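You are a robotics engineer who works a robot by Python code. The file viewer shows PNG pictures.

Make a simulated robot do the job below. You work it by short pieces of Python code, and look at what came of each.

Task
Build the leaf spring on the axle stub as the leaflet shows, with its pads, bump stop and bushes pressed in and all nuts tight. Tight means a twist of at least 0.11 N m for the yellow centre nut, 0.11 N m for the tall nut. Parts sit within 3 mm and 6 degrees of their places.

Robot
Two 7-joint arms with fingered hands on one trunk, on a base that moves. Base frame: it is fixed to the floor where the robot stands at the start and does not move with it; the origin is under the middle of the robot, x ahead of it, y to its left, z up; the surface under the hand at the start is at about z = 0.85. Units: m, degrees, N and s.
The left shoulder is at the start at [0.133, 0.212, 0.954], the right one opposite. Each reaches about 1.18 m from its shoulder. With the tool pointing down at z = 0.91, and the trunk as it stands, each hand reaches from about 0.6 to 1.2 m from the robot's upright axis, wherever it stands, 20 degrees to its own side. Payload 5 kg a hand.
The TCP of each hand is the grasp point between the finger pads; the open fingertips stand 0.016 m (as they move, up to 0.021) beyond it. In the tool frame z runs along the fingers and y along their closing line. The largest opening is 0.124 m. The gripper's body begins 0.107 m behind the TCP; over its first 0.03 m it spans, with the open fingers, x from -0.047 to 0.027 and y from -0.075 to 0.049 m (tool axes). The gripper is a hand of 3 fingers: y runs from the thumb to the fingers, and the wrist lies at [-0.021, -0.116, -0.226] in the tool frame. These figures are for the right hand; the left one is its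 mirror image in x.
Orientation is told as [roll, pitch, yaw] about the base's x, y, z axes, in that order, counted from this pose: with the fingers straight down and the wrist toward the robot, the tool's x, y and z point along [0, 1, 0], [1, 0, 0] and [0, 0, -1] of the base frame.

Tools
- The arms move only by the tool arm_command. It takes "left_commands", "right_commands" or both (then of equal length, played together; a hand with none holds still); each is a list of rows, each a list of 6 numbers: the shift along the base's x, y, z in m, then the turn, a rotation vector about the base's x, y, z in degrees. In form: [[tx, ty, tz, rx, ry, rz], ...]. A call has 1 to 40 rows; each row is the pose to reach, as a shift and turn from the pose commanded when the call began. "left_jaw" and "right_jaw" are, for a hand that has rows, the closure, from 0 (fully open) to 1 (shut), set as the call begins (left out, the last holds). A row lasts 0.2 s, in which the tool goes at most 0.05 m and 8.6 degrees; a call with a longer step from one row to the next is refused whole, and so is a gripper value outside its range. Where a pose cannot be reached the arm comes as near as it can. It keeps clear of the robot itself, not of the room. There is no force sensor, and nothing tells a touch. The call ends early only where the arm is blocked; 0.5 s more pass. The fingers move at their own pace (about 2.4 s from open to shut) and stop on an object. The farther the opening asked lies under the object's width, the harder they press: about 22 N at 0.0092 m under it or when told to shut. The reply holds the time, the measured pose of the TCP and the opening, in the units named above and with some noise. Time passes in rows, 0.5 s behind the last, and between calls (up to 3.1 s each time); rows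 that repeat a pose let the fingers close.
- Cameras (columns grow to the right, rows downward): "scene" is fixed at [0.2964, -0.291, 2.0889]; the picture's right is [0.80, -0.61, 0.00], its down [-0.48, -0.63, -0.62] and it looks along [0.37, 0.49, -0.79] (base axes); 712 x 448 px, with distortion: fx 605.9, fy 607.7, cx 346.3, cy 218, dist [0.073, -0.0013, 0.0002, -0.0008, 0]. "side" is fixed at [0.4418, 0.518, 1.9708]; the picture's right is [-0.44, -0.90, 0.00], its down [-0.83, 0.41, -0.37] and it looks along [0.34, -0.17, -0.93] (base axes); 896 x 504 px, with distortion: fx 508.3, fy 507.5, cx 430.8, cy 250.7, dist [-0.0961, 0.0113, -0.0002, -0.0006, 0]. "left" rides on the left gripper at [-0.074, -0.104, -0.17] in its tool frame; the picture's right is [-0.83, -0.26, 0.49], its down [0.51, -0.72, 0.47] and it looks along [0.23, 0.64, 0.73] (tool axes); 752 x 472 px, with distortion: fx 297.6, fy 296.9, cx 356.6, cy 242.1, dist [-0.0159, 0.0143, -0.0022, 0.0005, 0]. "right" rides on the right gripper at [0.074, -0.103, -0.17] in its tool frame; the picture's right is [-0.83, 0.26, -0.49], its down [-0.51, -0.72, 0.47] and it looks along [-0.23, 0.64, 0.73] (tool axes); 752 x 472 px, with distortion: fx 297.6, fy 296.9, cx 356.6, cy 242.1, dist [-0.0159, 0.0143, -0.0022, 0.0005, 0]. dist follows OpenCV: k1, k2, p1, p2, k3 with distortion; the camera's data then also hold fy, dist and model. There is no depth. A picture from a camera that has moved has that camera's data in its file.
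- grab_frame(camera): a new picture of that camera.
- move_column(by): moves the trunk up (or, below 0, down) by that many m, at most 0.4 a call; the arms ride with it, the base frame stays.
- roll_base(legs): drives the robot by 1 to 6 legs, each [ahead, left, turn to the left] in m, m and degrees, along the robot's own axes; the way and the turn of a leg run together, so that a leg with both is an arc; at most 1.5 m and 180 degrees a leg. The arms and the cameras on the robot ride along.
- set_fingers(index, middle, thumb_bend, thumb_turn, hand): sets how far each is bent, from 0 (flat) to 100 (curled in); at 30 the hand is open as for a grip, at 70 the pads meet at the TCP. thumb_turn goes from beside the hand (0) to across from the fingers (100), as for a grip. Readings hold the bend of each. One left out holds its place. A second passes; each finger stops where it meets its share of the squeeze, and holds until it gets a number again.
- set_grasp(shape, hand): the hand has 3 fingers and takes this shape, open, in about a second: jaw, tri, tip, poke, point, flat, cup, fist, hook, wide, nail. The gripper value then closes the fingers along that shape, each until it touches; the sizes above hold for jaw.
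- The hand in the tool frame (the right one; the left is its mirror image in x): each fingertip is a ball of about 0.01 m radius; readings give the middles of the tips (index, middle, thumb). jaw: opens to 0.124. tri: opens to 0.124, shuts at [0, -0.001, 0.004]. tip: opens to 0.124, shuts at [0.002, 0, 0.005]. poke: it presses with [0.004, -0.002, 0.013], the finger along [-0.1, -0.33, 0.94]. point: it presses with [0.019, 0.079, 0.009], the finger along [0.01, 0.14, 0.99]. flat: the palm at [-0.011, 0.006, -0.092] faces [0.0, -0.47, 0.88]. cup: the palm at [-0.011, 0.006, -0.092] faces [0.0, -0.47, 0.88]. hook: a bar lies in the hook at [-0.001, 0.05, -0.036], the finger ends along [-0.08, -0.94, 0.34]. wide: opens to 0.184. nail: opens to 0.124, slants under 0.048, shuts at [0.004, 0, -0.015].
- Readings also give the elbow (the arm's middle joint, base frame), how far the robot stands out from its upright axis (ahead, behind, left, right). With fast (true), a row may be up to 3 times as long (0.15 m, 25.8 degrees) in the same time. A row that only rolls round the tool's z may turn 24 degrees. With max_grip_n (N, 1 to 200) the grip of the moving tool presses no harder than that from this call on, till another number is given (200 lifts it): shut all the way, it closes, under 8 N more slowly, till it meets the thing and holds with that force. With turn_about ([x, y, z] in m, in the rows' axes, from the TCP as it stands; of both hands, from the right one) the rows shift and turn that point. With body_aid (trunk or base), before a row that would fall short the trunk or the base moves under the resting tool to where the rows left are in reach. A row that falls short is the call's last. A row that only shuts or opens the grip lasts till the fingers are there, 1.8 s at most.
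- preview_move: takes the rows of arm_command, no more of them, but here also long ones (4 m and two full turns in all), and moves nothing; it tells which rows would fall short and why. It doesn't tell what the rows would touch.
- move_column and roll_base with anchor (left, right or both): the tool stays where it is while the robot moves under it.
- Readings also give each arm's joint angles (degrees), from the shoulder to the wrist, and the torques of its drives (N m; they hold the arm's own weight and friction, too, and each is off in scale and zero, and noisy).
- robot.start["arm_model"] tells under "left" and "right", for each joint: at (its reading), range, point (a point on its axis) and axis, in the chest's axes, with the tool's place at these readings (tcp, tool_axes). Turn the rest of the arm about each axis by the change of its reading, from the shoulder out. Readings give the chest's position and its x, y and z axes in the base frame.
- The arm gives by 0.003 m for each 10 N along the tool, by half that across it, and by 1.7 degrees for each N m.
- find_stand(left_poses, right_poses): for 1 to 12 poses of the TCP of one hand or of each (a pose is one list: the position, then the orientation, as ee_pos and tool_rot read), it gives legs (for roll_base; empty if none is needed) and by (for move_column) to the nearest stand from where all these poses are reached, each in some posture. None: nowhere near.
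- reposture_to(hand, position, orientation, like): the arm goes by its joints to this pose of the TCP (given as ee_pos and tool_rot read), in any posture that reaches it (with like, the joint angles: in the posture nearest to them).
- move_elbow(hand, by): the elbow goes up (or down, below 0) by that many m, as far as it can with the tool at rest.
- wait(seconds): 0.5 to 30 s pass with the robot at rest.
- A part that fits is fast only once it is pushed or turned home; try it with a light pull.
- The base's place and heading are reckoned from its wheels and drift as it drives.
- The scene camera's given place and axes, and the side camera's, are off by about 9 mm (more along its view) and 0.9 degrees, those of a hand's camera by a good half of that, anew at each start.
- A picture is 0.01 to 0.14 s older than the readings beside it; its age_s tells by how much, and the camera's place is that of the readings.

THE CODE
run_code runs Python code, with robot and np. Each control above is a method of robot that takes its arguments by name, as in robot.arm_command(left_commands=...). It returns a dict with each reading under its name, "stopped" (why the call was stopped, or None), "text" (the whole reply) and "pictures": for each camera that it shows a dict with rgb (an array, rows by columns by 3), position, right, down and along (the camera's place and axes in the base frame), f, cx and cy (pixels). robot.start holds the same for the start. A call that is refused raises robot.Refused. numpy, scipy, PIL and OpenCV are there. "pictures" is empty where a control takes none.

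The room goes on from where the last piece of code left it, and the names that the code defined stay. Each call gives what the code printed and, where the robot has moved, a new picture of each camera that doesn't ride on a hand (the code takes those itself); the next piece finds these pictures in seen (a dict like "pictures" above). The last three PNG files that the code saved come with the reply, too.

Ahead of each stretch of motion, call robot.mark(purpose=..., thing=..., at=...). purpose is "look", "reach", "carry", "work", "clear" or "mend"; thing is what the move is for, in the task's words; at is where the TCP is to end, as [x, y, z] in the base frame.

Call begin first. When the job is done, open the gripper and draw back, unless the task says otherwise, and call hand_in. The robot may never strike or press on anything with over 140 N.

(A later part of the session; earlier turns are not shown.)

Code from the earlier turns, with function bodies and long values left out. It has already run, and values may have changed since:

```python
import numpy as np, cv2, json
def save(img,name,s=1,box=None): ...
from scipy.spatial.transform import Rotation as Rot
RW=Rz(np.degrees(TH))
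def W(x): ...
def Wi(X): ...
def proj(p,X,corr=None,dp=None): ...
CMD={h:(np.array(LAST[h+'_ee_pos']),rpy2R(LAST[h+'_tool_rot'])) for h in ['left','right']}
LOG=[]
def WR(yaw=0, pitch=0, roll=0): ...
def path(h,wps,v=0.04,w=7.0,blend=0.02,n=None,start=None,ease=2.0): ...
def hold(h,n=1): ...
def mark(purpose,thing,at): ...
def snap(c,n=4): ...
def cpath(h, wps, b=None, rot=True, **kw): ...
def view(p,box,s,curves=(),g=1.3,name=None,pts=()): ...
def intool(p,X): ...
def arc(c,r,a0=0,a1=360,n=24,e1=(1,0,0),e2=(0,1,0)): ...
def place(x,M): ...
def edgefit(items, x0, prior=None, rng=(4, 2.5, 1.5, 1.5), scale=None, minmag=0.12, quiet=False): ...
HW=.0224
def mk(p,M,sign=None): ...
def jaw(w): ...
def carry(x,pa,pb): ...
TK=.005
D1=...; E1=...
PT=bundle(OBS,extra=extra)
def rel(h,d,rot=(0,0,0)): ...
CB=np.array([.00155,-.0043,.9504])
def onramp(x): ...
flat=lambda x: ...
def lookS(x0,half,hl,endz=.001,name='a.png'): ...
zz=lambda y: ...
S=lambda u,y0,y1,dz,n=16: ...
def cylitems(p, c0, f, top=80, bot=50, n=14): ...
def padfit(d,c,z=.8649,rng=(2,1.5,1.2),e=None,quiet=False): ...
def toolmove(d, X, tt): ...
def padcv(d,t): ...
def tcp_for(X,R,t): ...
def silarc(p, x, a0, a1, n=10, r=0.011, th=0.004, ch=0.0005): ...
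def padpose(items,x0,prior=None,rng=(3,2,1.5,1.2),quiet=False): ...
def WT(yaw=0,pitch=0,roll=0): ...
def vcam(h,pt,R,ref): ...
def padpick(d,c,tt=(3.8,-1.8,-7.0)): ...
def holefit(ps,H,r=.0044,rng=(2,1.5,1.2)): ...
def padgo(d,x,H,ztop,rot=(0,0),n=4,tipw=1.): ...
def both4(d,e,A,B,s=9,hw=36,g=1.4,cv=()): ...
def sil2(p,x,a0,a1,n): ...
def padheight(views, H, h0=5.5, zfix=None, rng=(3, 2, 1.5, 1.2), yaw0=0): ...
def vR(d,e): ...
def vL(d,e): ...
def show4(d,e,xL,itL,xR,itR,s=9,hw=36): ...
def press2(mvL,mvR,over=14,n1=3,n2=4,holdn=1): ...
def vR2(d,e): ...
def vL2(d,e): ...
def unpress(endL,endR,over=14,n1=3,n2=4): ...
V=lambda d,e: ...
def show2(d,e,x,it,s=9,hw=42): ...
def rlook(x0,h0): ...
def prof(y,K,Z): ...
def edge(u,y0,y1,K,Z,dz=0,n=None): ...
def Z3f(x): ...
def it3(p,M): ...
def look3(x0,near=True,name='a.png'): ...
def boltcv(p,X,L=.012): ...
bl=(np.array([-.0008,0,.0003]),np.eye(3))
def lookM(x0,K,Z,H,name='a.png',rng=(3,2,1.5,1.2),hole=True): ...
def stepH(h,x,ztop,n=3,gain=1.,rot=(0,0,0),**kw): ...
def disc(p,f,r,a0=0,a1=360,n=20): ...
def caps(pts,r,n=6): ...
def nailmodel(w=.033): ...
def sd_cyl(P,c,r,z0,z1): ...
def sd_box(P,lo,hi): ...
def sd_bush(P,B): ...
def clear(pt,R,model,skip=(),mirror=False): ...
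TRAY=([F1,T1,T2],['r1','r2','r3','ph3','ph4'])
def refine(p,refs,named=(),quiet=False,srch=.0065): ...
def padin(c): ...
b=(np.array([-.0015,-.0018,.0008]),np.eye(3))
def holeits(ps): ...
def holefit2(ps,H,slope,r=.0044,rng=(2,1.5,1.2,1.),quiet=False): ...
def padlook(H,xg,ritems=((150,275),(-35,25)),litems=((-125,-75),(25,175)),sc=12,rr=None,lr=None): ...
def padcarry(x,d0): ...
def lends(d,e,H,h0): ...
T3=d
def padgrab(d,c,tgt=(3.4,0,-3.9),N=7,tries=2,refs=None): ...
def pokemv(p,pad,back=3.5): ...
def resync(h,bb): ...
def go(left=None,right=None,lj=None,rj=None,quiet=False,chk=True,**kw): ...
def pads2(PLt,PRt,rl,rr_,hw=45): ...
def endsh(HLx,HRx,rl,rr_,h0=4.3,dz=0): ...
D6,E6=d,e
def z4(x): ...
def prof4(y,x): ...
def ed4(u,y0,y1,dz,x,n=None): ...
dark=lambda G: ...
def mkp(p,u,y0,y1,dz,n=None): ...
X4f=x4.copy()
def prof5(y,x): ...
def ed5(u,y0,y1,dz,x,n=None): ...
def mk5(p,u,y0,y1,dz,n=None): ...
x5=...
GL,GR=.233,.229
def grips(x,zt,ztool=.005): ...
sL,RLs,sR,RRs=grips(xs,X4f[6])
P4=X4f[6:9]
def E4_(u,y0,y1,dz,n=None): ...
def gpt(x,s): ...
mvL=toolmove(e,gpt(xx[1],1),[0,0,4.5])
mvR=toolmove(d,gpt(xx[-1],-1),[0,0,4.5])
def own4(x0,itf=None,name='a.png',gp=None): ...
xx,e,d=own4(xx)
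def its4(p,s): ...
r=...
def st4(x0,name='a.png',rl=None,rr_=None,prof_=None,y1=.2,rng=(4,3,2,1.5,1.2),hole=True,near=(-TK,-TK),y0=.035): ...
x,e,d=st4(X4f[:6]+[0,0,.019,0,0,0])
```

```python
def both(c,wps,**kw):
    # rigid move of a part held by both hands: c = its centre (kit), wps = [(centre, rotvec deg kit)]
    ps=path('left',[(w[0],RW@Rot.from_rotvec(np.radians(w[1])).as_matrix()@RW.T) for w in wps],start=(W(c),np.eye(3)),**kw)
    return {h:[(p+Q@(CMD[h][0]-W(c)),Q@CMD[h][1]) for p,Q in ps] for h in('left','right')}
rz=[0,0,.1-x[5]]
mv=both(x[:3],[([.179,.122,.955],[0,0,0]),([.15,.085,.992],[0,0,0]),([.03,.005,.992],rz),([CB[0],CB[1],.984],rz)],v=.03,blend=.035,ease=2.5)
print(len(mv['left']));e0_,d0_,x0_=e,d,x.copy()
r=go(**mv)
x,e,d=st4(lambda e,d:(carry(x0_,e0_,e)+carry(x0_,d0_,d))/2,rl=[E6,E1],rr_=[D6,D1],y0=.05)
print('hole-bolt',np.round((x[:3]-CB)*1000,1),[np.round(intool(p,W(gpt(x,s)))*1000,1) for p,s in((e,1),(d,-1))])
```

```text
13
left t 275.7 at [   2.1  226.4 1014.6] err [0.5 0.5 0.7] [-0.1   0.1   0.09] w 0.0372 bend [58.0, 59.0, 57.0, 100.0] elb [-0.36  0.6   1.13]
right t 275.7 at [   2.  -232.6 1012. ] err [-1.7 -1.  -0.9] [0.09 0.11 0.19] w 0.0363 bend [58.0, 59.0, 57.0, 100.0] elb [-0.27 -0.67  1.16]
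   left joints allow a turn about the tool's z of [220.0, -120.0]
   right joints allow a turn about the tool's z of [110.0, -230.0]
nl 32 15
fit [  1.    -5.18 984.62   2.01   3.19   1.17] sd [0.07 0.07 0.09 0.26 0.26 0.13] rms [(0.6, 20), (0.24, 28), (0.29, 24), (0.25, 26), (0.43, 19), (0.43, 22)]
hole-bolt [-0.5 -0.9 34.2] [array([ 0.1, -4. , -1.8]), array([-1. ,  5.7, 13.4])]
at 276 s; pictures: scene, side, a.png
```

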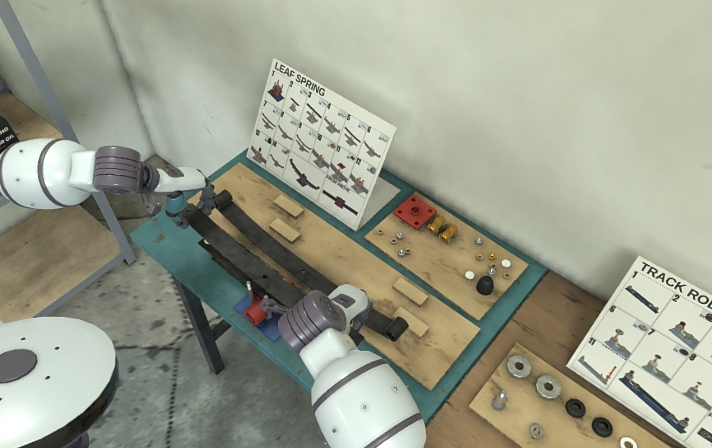

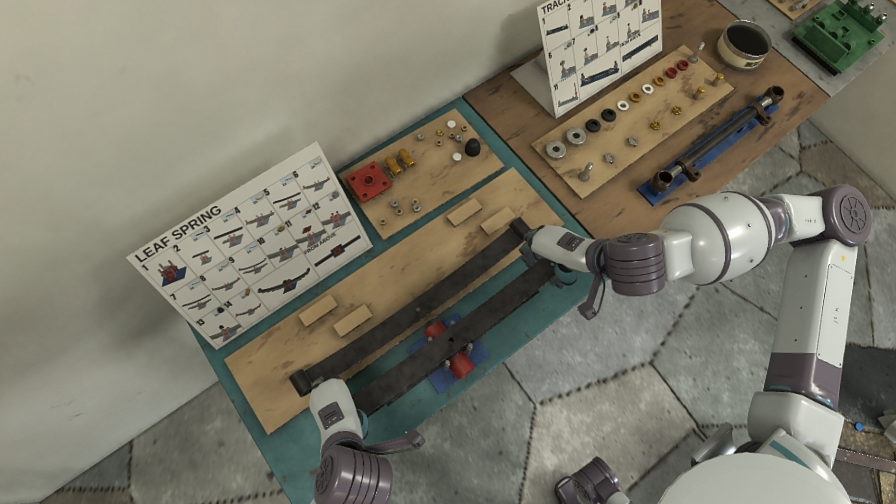

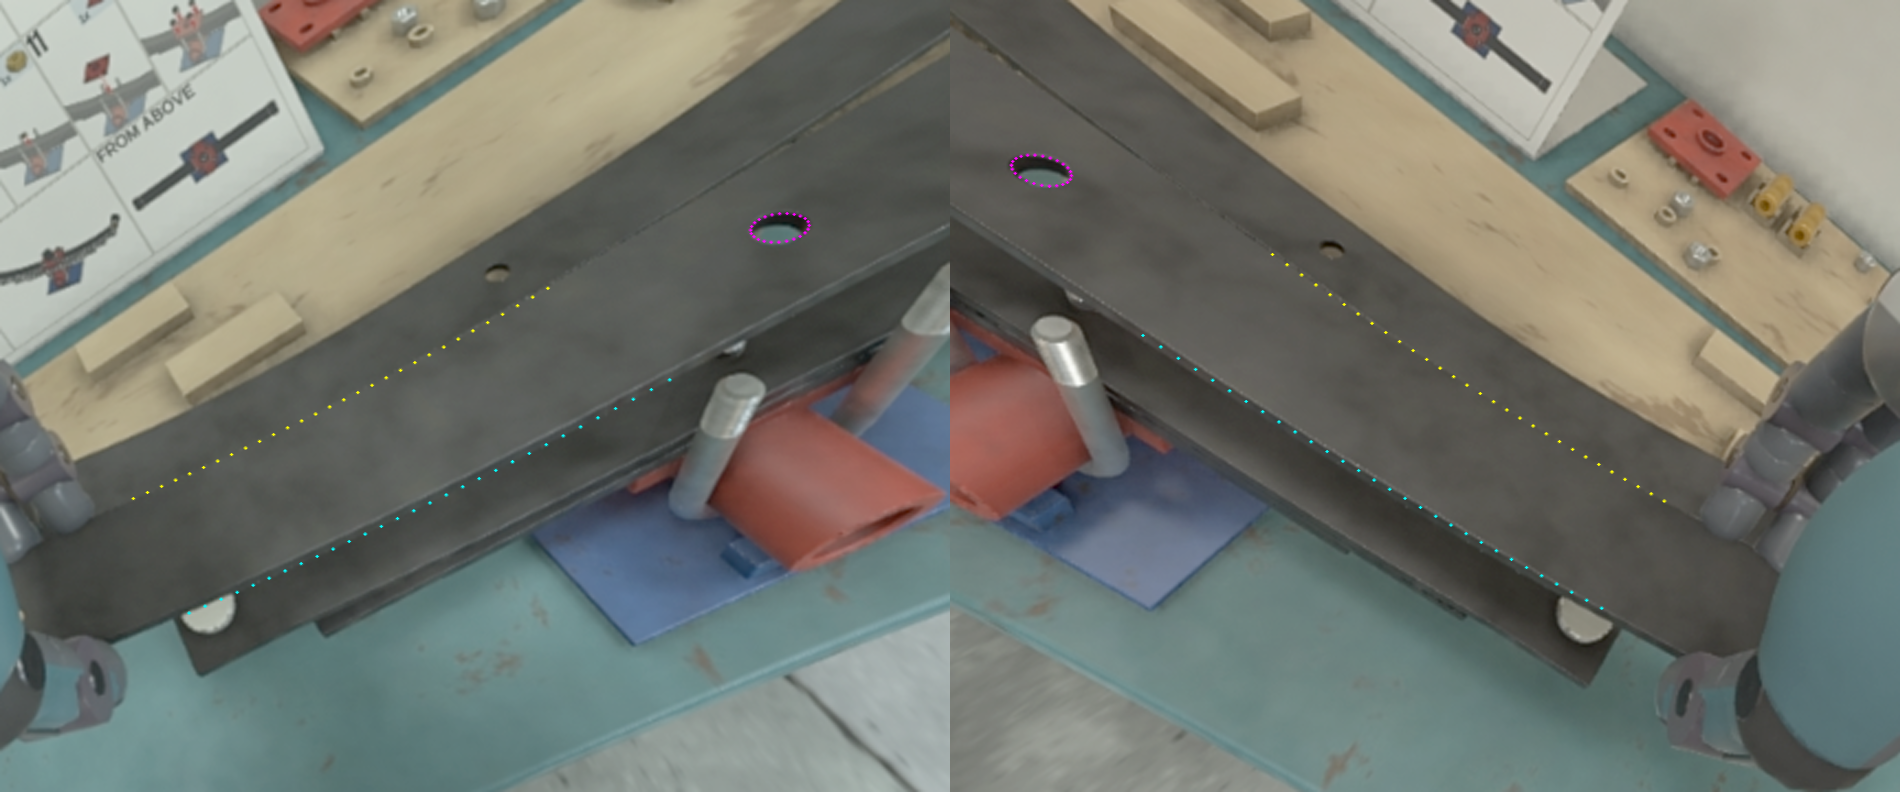

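```python
TG={s:intool(p,W(gpt(x0_,s))) for p,s in((e0_,1),(d0_,-1))}
def hfit(e,d,x0,gp=gpt,hole=True,extra=lambda p,s:[],rng=(3,2,1.5,1.2),name='a.png'):
    it=[mk(p,arc([0,0,0],.0056,*( (0,360) if hole is True else hole[k]))) for k,p in enumerate((e,d))]*(hole is not False)+extra(e,1)+extra(d,-1)
    pr=lambda x:np.r_[np.concatenate([(intool(p,W(gp(x,s)))-TG[s])/.0008 for p,s in((e,1),(d,-1))]),x[4]/1.]
    x=edgefit(it,x0[:6],prior=pr,rng=rng)
    print('hole-bolt',np.round((x[:3]-CB)*1000,1),'grips',[np.round((intool(p,W(gp(x,s)))-TG[s])*1000,1) for p,s in((e,1),(d,-1))])
    ims=[]
    for p in(e,d):
        c=np.round(proj(p,W(x[:3])));x0b=int(np.clip(c[0]-70,0,752-140));ims.append(view(p,(x0b,c[1]-65,x0b+140,c[1]+65),5,[i[1](x) for i in it if i[0] is p],g=1.7,pts=[PT[n] for n in PT if n[0]=='u']+[W(CB)]))
    save(np.hstack(ims),name);return x
def look2h(xp,ep,dp_,rl,rr_,**kw):
    d=snap('right',6);e=snap('left',6);refine(e,rl,['uNL'],quiet=True);refine(d,rr_,['uNL'],quiet=True);print('nl',e.get('nl'),d.get('nl'))
    return hfit(e,d,(carry(xp,ep,e)+carry(xp,dp_,d))/2,**kw),e,d
def step2(x,ztop,yaw=.1,n=3,gain=1.,level=True,**kw):
    tgt=np.r_[x[:2]+(CB[:2]-x[:2])*gain,ztop];rot=[-x[3]*level*gain,0,(yaw-x[5])*gain];print('step',np.round((tgt-x[:3])*1000,1),np.round(rot,2))
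    return go(**both(x[:3],[(tgt,rot)],n=n,ease=1),quiet=True,**kw)
x=hfit(e,d,np.r_[x[:3],0,0,.1])
r=step2(x,.971)
x,e,d=look2h(x,e,d,[E6,E1],[D6,D1])
```

```text
fit [  0.82  -5.13 984.35   0.12   0.35  -0.05] sd [0.09 0.08 0.09 0.14 0.78 0.14] rms [(0.2, 24), (0.28, 23)]
hole-bolt [-0.7 -0.8 33.9] grips [array([ 0.7, -0. , -0. ]), array([-0.1, -0. , -0.2])]
step [  0.7   0.8 -13.3] [-0.12  0.    0.15]
nl 35 17
fit [  0.57  -5.16 970.62   0.05   1.23   0.24] sd [0.1  0.07 0.09 0.18 1.04 0.14] rms [(0.29, 21), (0.3, 23)]
hole-bolt [-1.  -0.9 20.2] grips [array([ 0.9,  0. , -0.3]), array([-0.6, -0. , -0.4])]
at 277 s; pictures: scene, side, a.png
```

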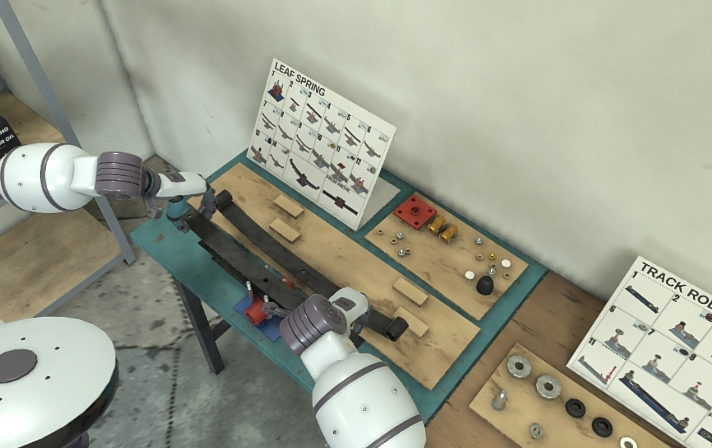

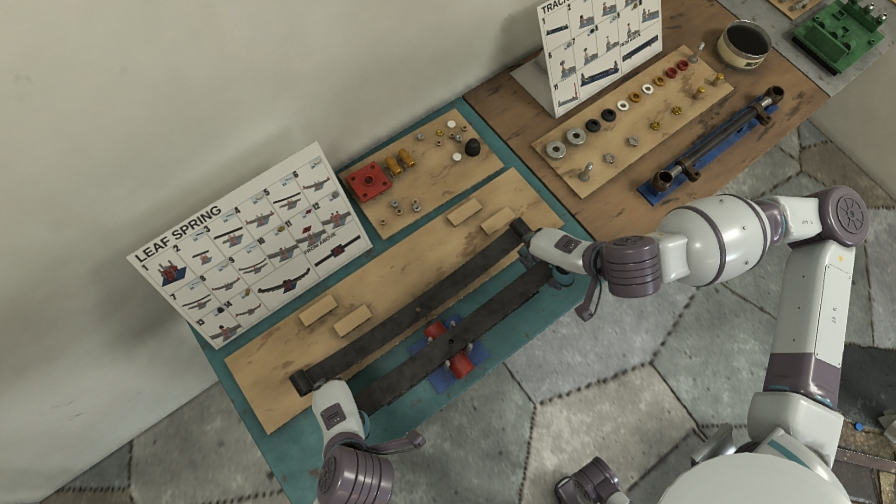

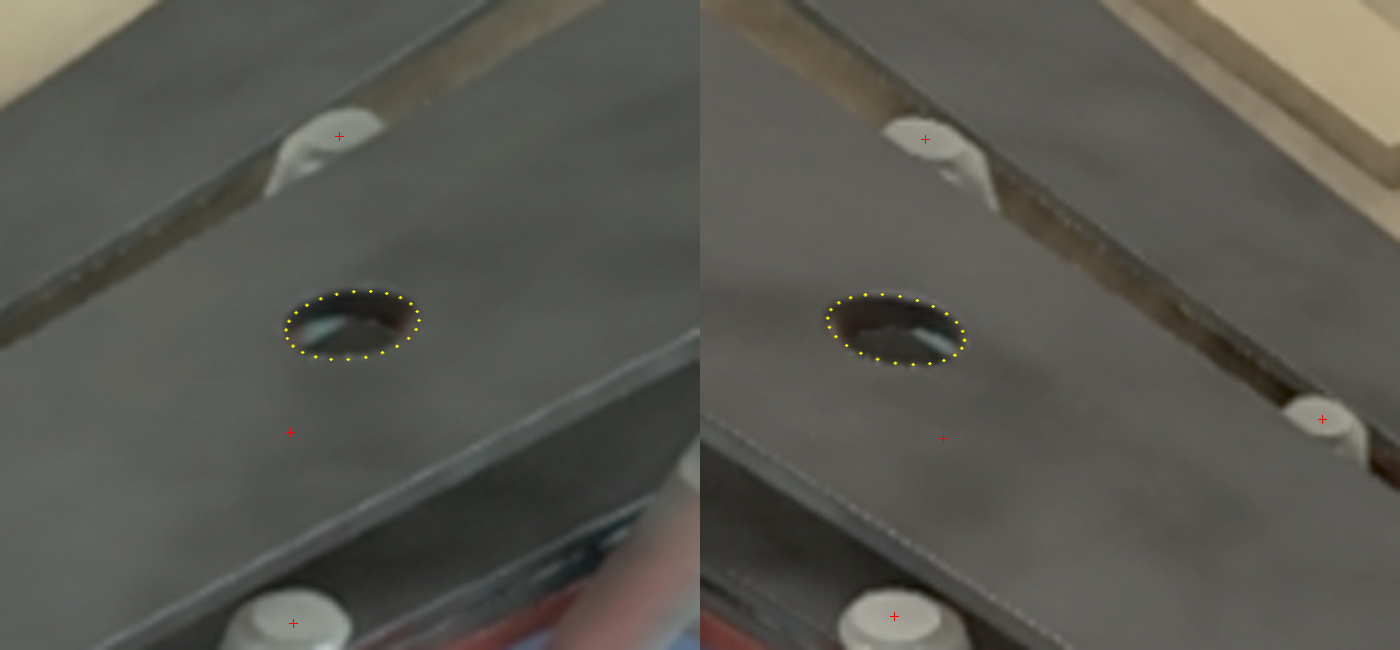

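```python
dl=(CB[:2]-x[:2])*1.1;c1=np.r_[x[:2]+dl,x[2]-.0008];c2=np.r_[x[:2]+dl,.9575]
a1=both(x[:3],[(c1,[0,0,-.1])],n=1,ease=.5);a2=both(x[:3],[(c1,[0,0,-.1]),(c2,[0,0,-.1])],n=3,ease=.5,blend=0)
r=go(**{h:a1[h]+a2[h] for h in a1})
x,e,d=look2h(x,e,d,[E6,E1],[D6,D1])
```

```text
left t 278.1 at [  2.8 227.4 986.1] err [-0.4 -0.3 -0.8] [0.03 0.1  0.14] w 0.0372 bend [58.0, 59.0, 57.0, 100.0] elb [-0.37  0.6   1.11]
right t 278.1 at [   3.3 -232.9  985.8] err [-2.5 -3.2 -1.1] [0.11 0.1  0.14] w 0.0363 bend [58.0, 59.0, 57.0, 100.0] elb [-0.26 -0.68  1.14]
   left joints allow a turn about the tool's z of [220.0, -120.0]
   right joints allow a turn about the tool's z of [110.0, -230.0]
nl 33 14
fit [  2.04  -4.76 957.26  -0.19   0.94   0.01] sd [0.11 0.07 0.09 0.2  1.15 0.16] rms [(0.3, 23), (0.25, 21)]
hole-bolt [ 0.5 -0.5  6.9] grips [array([ 1. , -0.2, -0.3]), array([-0.5, -0.3, -0.5])]
at 278 s; pictures: scene, side, a.png
```

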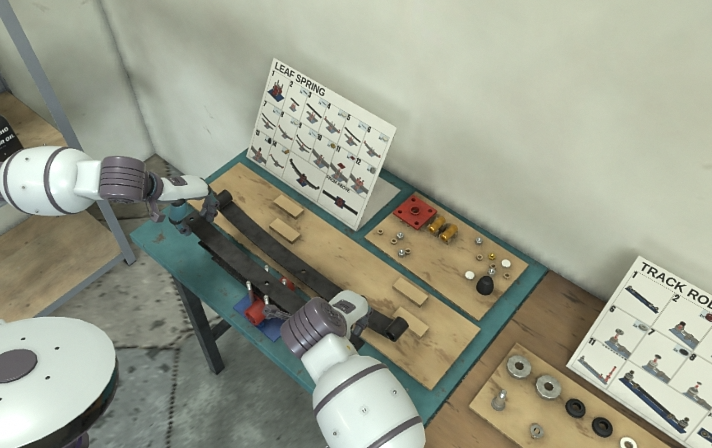

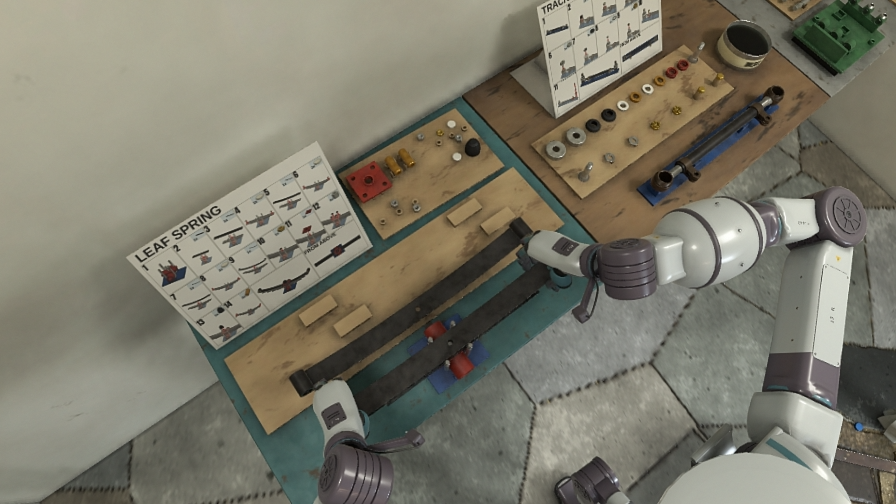

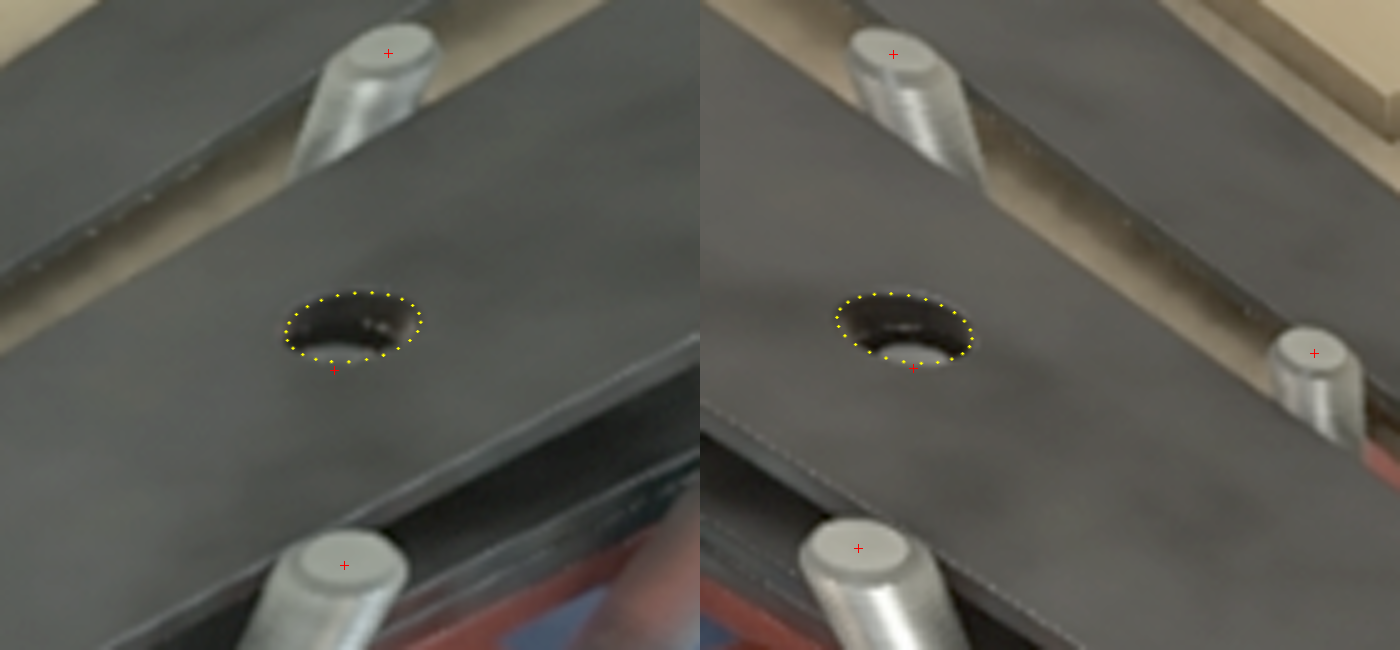

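```python
r=step2(x,.9465,yaw=0,n=3,gain=.8)
def look2g(xp,ep,dp_,rl,rr_,gp=gpt):
    d=snap('right',6);e=snap('left',6);refine(e,rl,['uNL'],quiet=True);refine(d,rr_,['uNL'],quiet=True)
    x=(carry(xp,ep,e)+carry(xp,dp_,d))/2;print('by the hands',np.round((x[:3]-CB)*1000,1),np.round(x[3:6],2))
    ims=[]
    for p in(e,d):
        c=np.round(proj(p,W(x[:3])));x0b=int(np.clip(c[0]-70,0,752-140));ims.append(view(p,(x0b,c[1]-65,x0b+140,c[1]+65),5,[place(x,arc([0,0,0],.0056))],g=1.7,pts=[W(CB)]))
    save(np.hstack(ims),'a.png');return x,e,d
x,e,d=look2g(x,e,d,[E6,E1],[D6,D1]);print([(l[1]['left_joint torques'][0],l[1]['right_joint torques'][0]) for l in LOG[-3:]])
```

```text
step [ -0.4   0.4 -10.8] [ 0.16  0.   -0.01]
by the hands [ 0.3  0.1 -3.5] [-0.2   0.96  0.  ]
[(27.81, 28.1), (27.08, 27.35), (24.86, 26.96)]
at 279 s; pictures: scene, side, a.png
```

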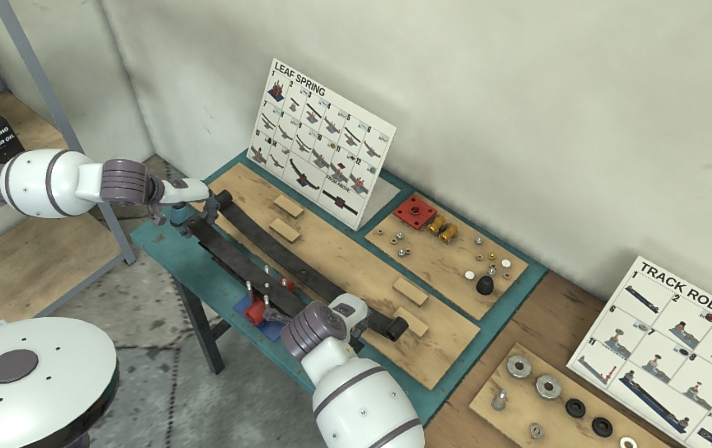

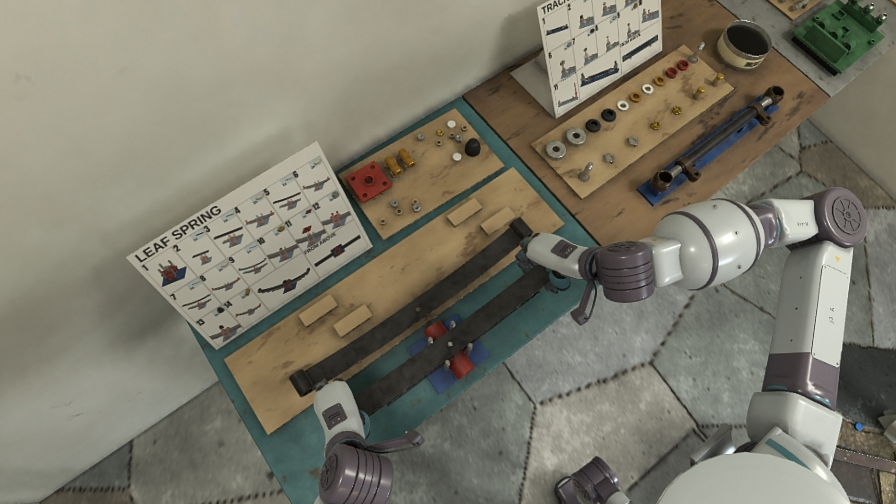

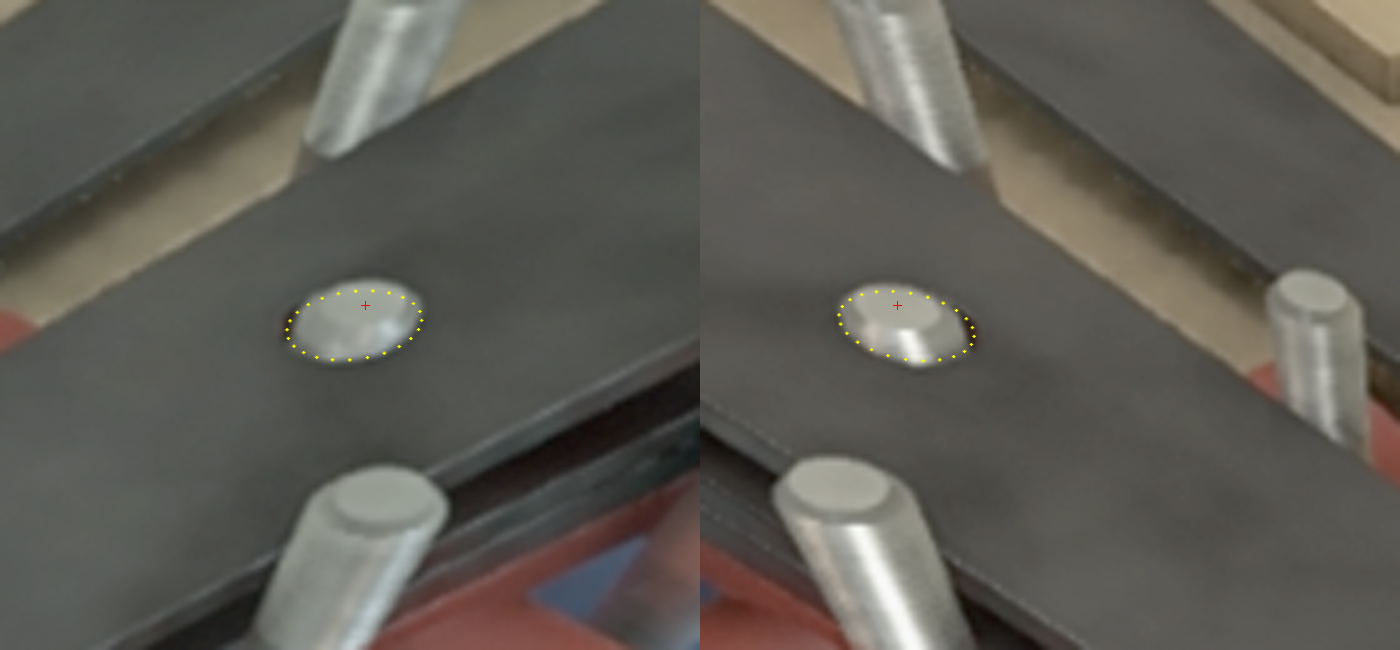

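```python
r=step2(x,.9282,yaw=0,n=4,gain=.5)
x,e,d=look2g(x,e,d,[E6,E1],[D6,D1]);print(x[2],[(l[1]['left_joint torques'][0],l[1]['right_joint torques'][0]) for l in LOG[-3:]])
save(np.vstack([e['rgb'],d['rgb']]),'b.png',1.4)
```

```text
step [ -0.2  -0.  -18.7] [ 0.1  0.  -0. ]
by the hands [ -0.3   0.1 -18.1] [-0.17  0.67 -0.08]
0.9323340408573498 [(27.08, 27.35), (24.86, 26.96), (23.5, 24.13)]
at 280 s; pictures: scene, side, a.png, b.png
```

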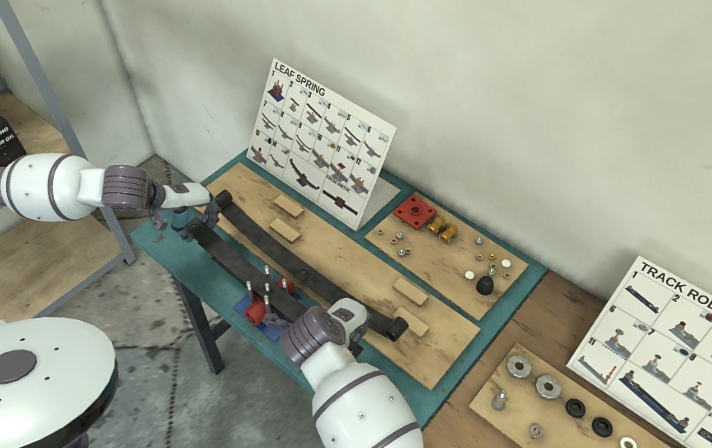

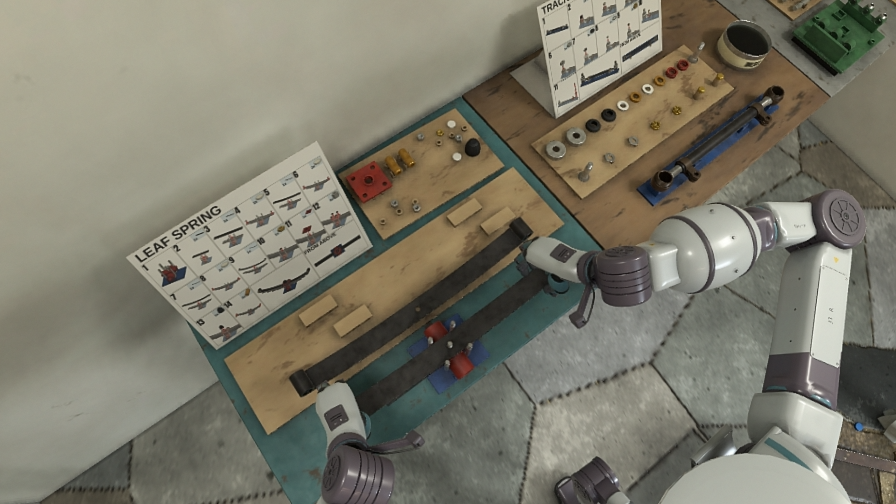

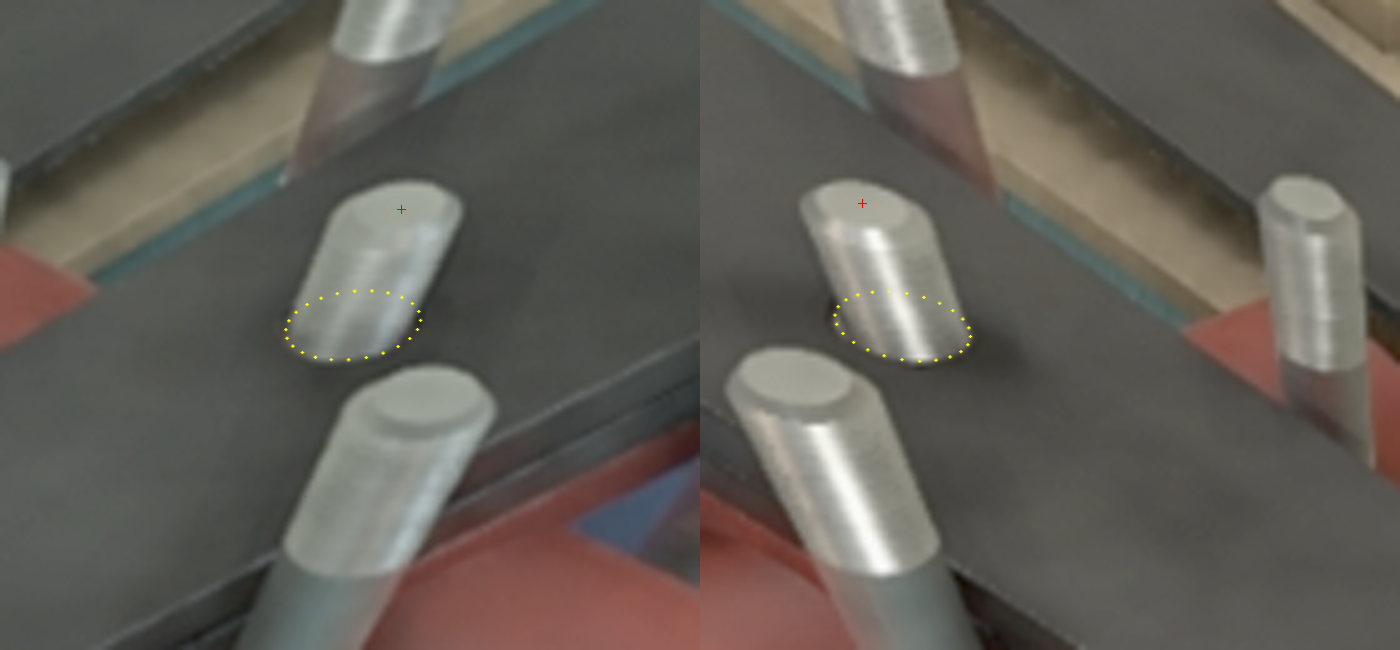

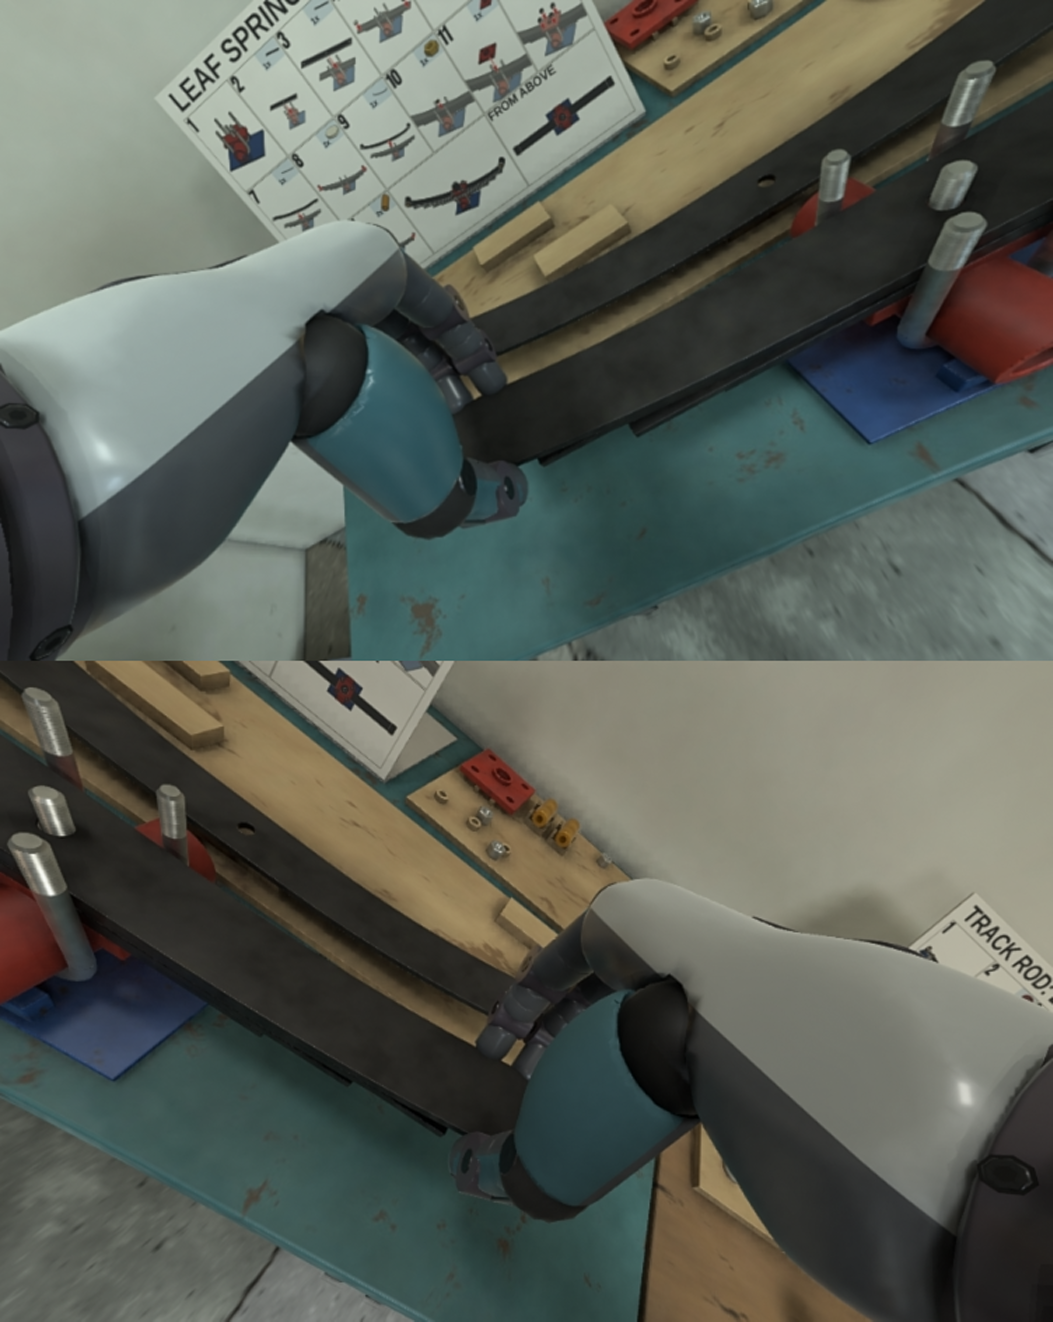

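```python
D7,E7=d,e;x4s=x.copy()
mark('clear','fourth leaf',Wi(CMD['right'][0])+[0,0,.05])
def release2(dz=3,out=((0,0,45),(0,0,45)),w=.058,rot=((0,0,0),(0,0,0)),nh=2,n=4):
    o={}
    for h,ou,ro in zip(('left','right'),out,rot):
        a=path(h,[rel(h,[0,0,dz])],n=nh,ease=.5);o[h]=a+a[-1:]+path(h,[rel(h,[0,0,dz+20]),rel(h,ou,ro)],n=n,ease=1,start=a[-1],blend=.01)
    return go(**o,lj=jaw(w),rj=jaw(w))
r=release2(dz=1.5,out=((8,18,52),(10,-14,52)),rot=((0,0,-8),(0,0,4)),n=5)
d=snap('right',8);e=snap('left',8);refine(d,[D7,D1],['uNL']);refine(e,[E7,E1],['uNL'])
HL4=Wi(place(x4s,[0,.2553,P4[0]]));HR4=Wi(place(x4s,[0,-.2553,P4[0]]));print(HL4,HR4)
save(np.hstack([view(p,(c[0]-45,c[1]-45,c[0]+45,c[1]+45),8,[W(arc(H,.0044))],g=1.6) for p,H in((e,HL4),(d,HR4)) for c in [np.round(proj(p,W(H)))]]),'a.png')
```

```text
left t 284.1 at [  10.8  245.9 1009.4] err [ 0.1  0.1 -1. ] [-0.03  0.   -0.05] w 0.059 bend [51.0, 51.0, 51.0, 100.0] elb [-0.38  0.61  1.12]
right t 284.1 at [  12.3 -246.8 1007.5] err [-2.8 -3.3 -0.9] [ 0.28 -0.04  0.05] w 0.0588 bend [51.0, 51.0, 51.0, 100.0] elb [-0.28 -0.68  1.15]
   left joints allow a turn about the tool's z of [210.0, -130.0]
   right joints allow a turn about the tool's z of [120.0, -220.0]
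right refined n 30 / 30 dp [-0.8 -1.7  0. ] [-0.04 -0.03  0.13] med res 0.11
left refined n 43 / 47 dp [-1.3 -0.3 -0.9] [-0.01  0.02 -0.07] med res 0.15
[0.0019 0.2512 0.9553] [ 0.0012 -0.2594  0.9568]
at 284 s; pictures: scene, side, a.png
```

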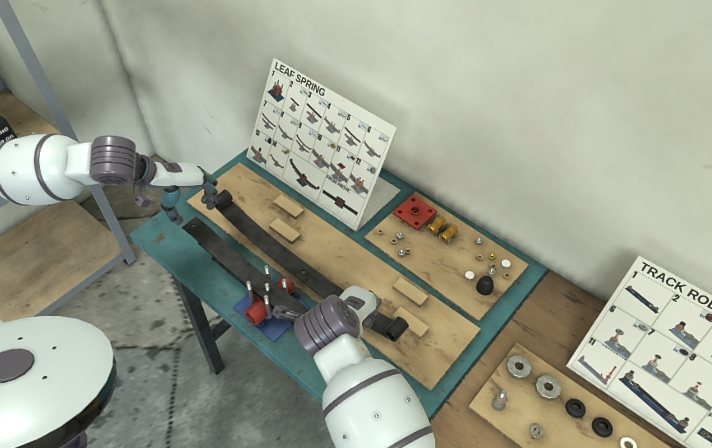

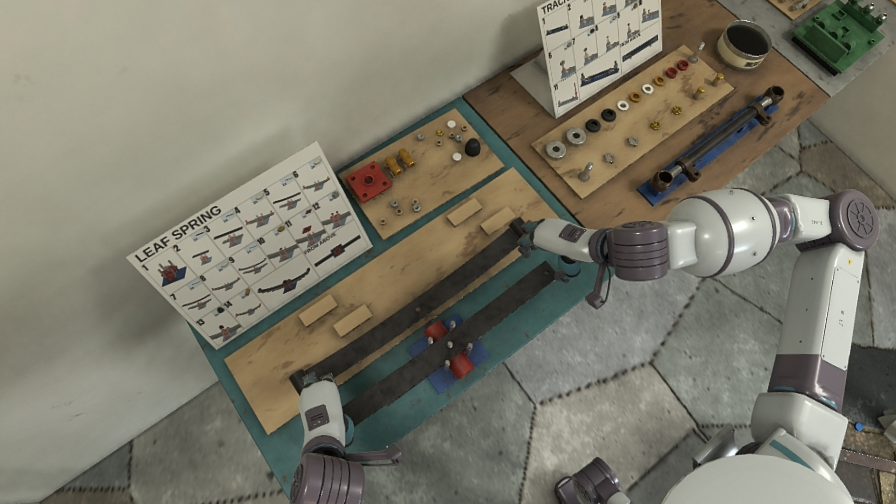

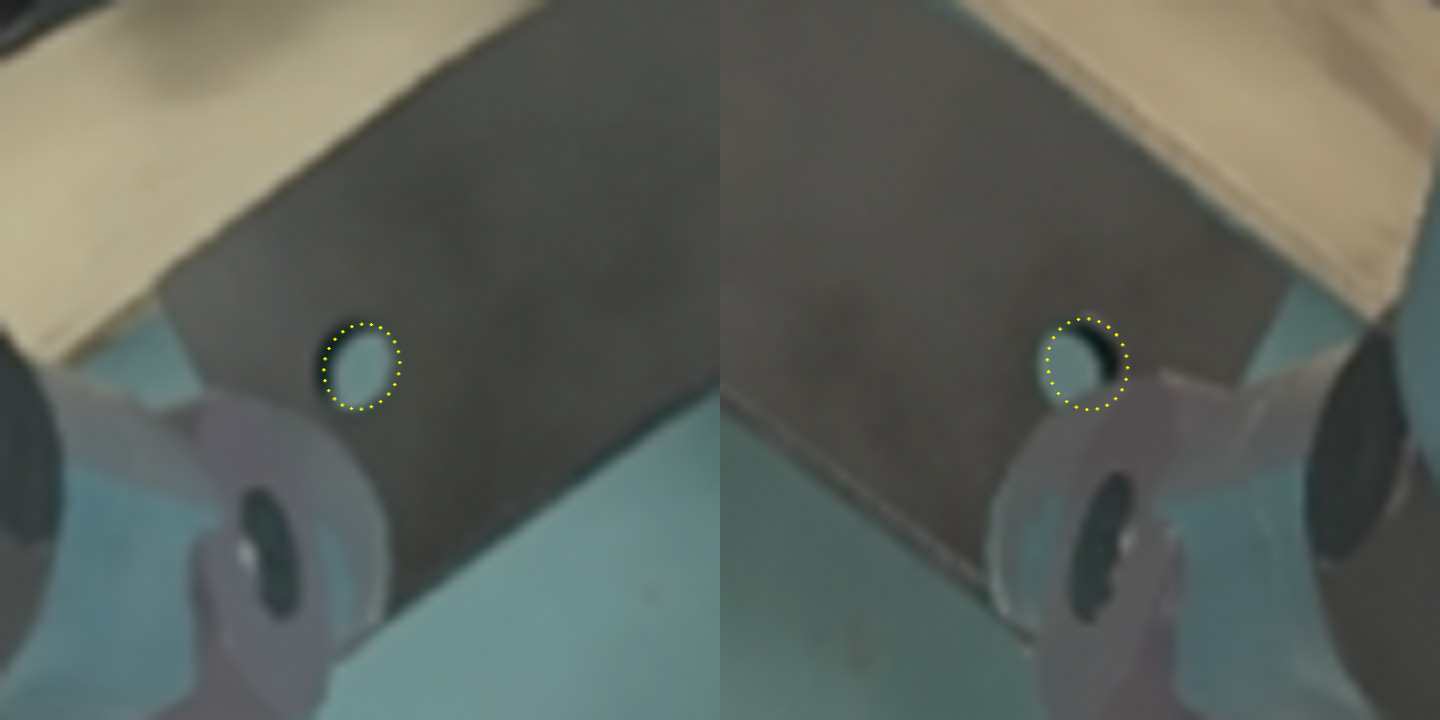

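```python
D8,E8=d,e
HL4=np.array([.002,.2515,.956]);HR4=np.array([.0008,-.2588,.956])
pad5=np.array([.382,-.315,.8649]);pad6=np.array([.4706,-.364,.8649])
for yw in(-10,0,5,10,15,20,30):
    R=WR(yw);print(yw,clear(tcp_for(pad5,R,[.0035,0,-.0039]),R,nailmodel(),skip=('pad2','pad1','pad5')),clear(tcp_for(pad6,R,[.0035,0,-.0039]),R,nailmodel(),skip=('pad2','pad1','pad5','pad6')))
for yw in(40,50,60,70,80):
    R=WR(yw);print(yw,clear(tcp_for(pad5,R,[.0035,0,-.0039]),R,nailmodel(),skip=('pad2','pad1','pad5')),clear(tcp_for(pad6,R,[.0035,0,-.0039]),R,nailmodel(),skip=('pad2','pad1','pad5','pad6')))
```

```text
-10 ('stop', np.float64(5.0)) ('n4', np.float64(0.2))
0 ('stop', np.float64(7.7)) ('n4', np.float64(2.1))
5 ('stop', np.float64(9.0)) ('n4', np.float64(3.6))
10 ('stop', np.float64(9.9)) ('n4', np.float64(5.5))
15 ('stop', np.float64(10.4)) ('n4', np.float64(7.6))
20 ('stop', np.float64(8.2)) ('n4', np.float64(9.9))
30 ('stop', np.float64(3.4)) ('n4', np.float64(14.8))
40 ('stop', np.float64(-2.7)) ('ny', np.float64(12.8))
50 ('stop', np.float64(-10.6)) ('ny', np.float64(8.7))
60 ('stop', np.float64(-17.0)) ('ny', np.float64(4.3))
70 ('stop', np.float64(-21.1)) ('ny', np.float64(0.4))
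80 ('stop', np.float64(-21.7)) ('ny', np.float64(-1.0))
at 284 s; pictures: none, as the robot has not moved
```

```python
Rg=WR(12);tg=tcp_for(pad5,Rg,[.003,0,-.0042])+[0,0,.016]
mark('reach','first pad for the fourth leaf',tg-[0,0,.016])
LAST=robot.set_grasp(shape='nail',hand='right')
rr=cpath('right',[([.2,-.275,1.01],WR(11)),(tg+[-.015,.004,.07],Rg),(tg,Rg)],b=b,v=.042,blend=.04)
ll=cpath('left',[([.06,.431,1.045],WR(-35))],b=bl,n=len(rr),ease=3)
r=go(left=ll,right=rr,rj=jaw(.03))
d=snap('right',6);refine(d,[T3]+TRAY[0],TRAY[1]);c,cv=padfit(d,pad5,rng=(3,2,1.5,1.2));print(np.round(c*1000,1),np.round(intool(d,W(c))*1000,1))
save(d['rgb'],'b.png',1.5)
cc=proj(d,W(c));view(d,(cc[0]-60,cc[1]-50,cc[0]+60,cc[1]+50),8,cv,name='a.png');
```

```text
left t 288.3 at [  59.5  431.3 1046.4] err [-1.3  0.3  1.7] [-0.25  0.17  0.14] w 0.059 bend [51.0, 51.0, 51.0, 100.0] elb [-0.43  0.62  1.12]
right t 288.3 at [ 380.3 -322.3  873.1] err [-3.8 -6.1 -2.8] [ 0.1   0.02 -0.06] w 0.0312 bend [71.0, 93.0, 50.0, 100.0] elb [-0.13 -0.55  1.09]
   left joints allow a turn about the tool's z of [130.0, -140.0]
   right joints allow a turn about the tool's z of [110.0, -60.0]
right refined n 12 / 14 dp [ 2.1 -1.3  0.4] [ 0.04 -0.04  0.02] med res 0.39
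fit [ 381.58 -314.25] sd [0.1  0.13] rms [(0.21, 20), (0.16, 11)]
[ 381.6 -314.3  864.9] [8.8 1.8 7.8]
at 288 s; pictures: scene, side, b.png, a.png
```

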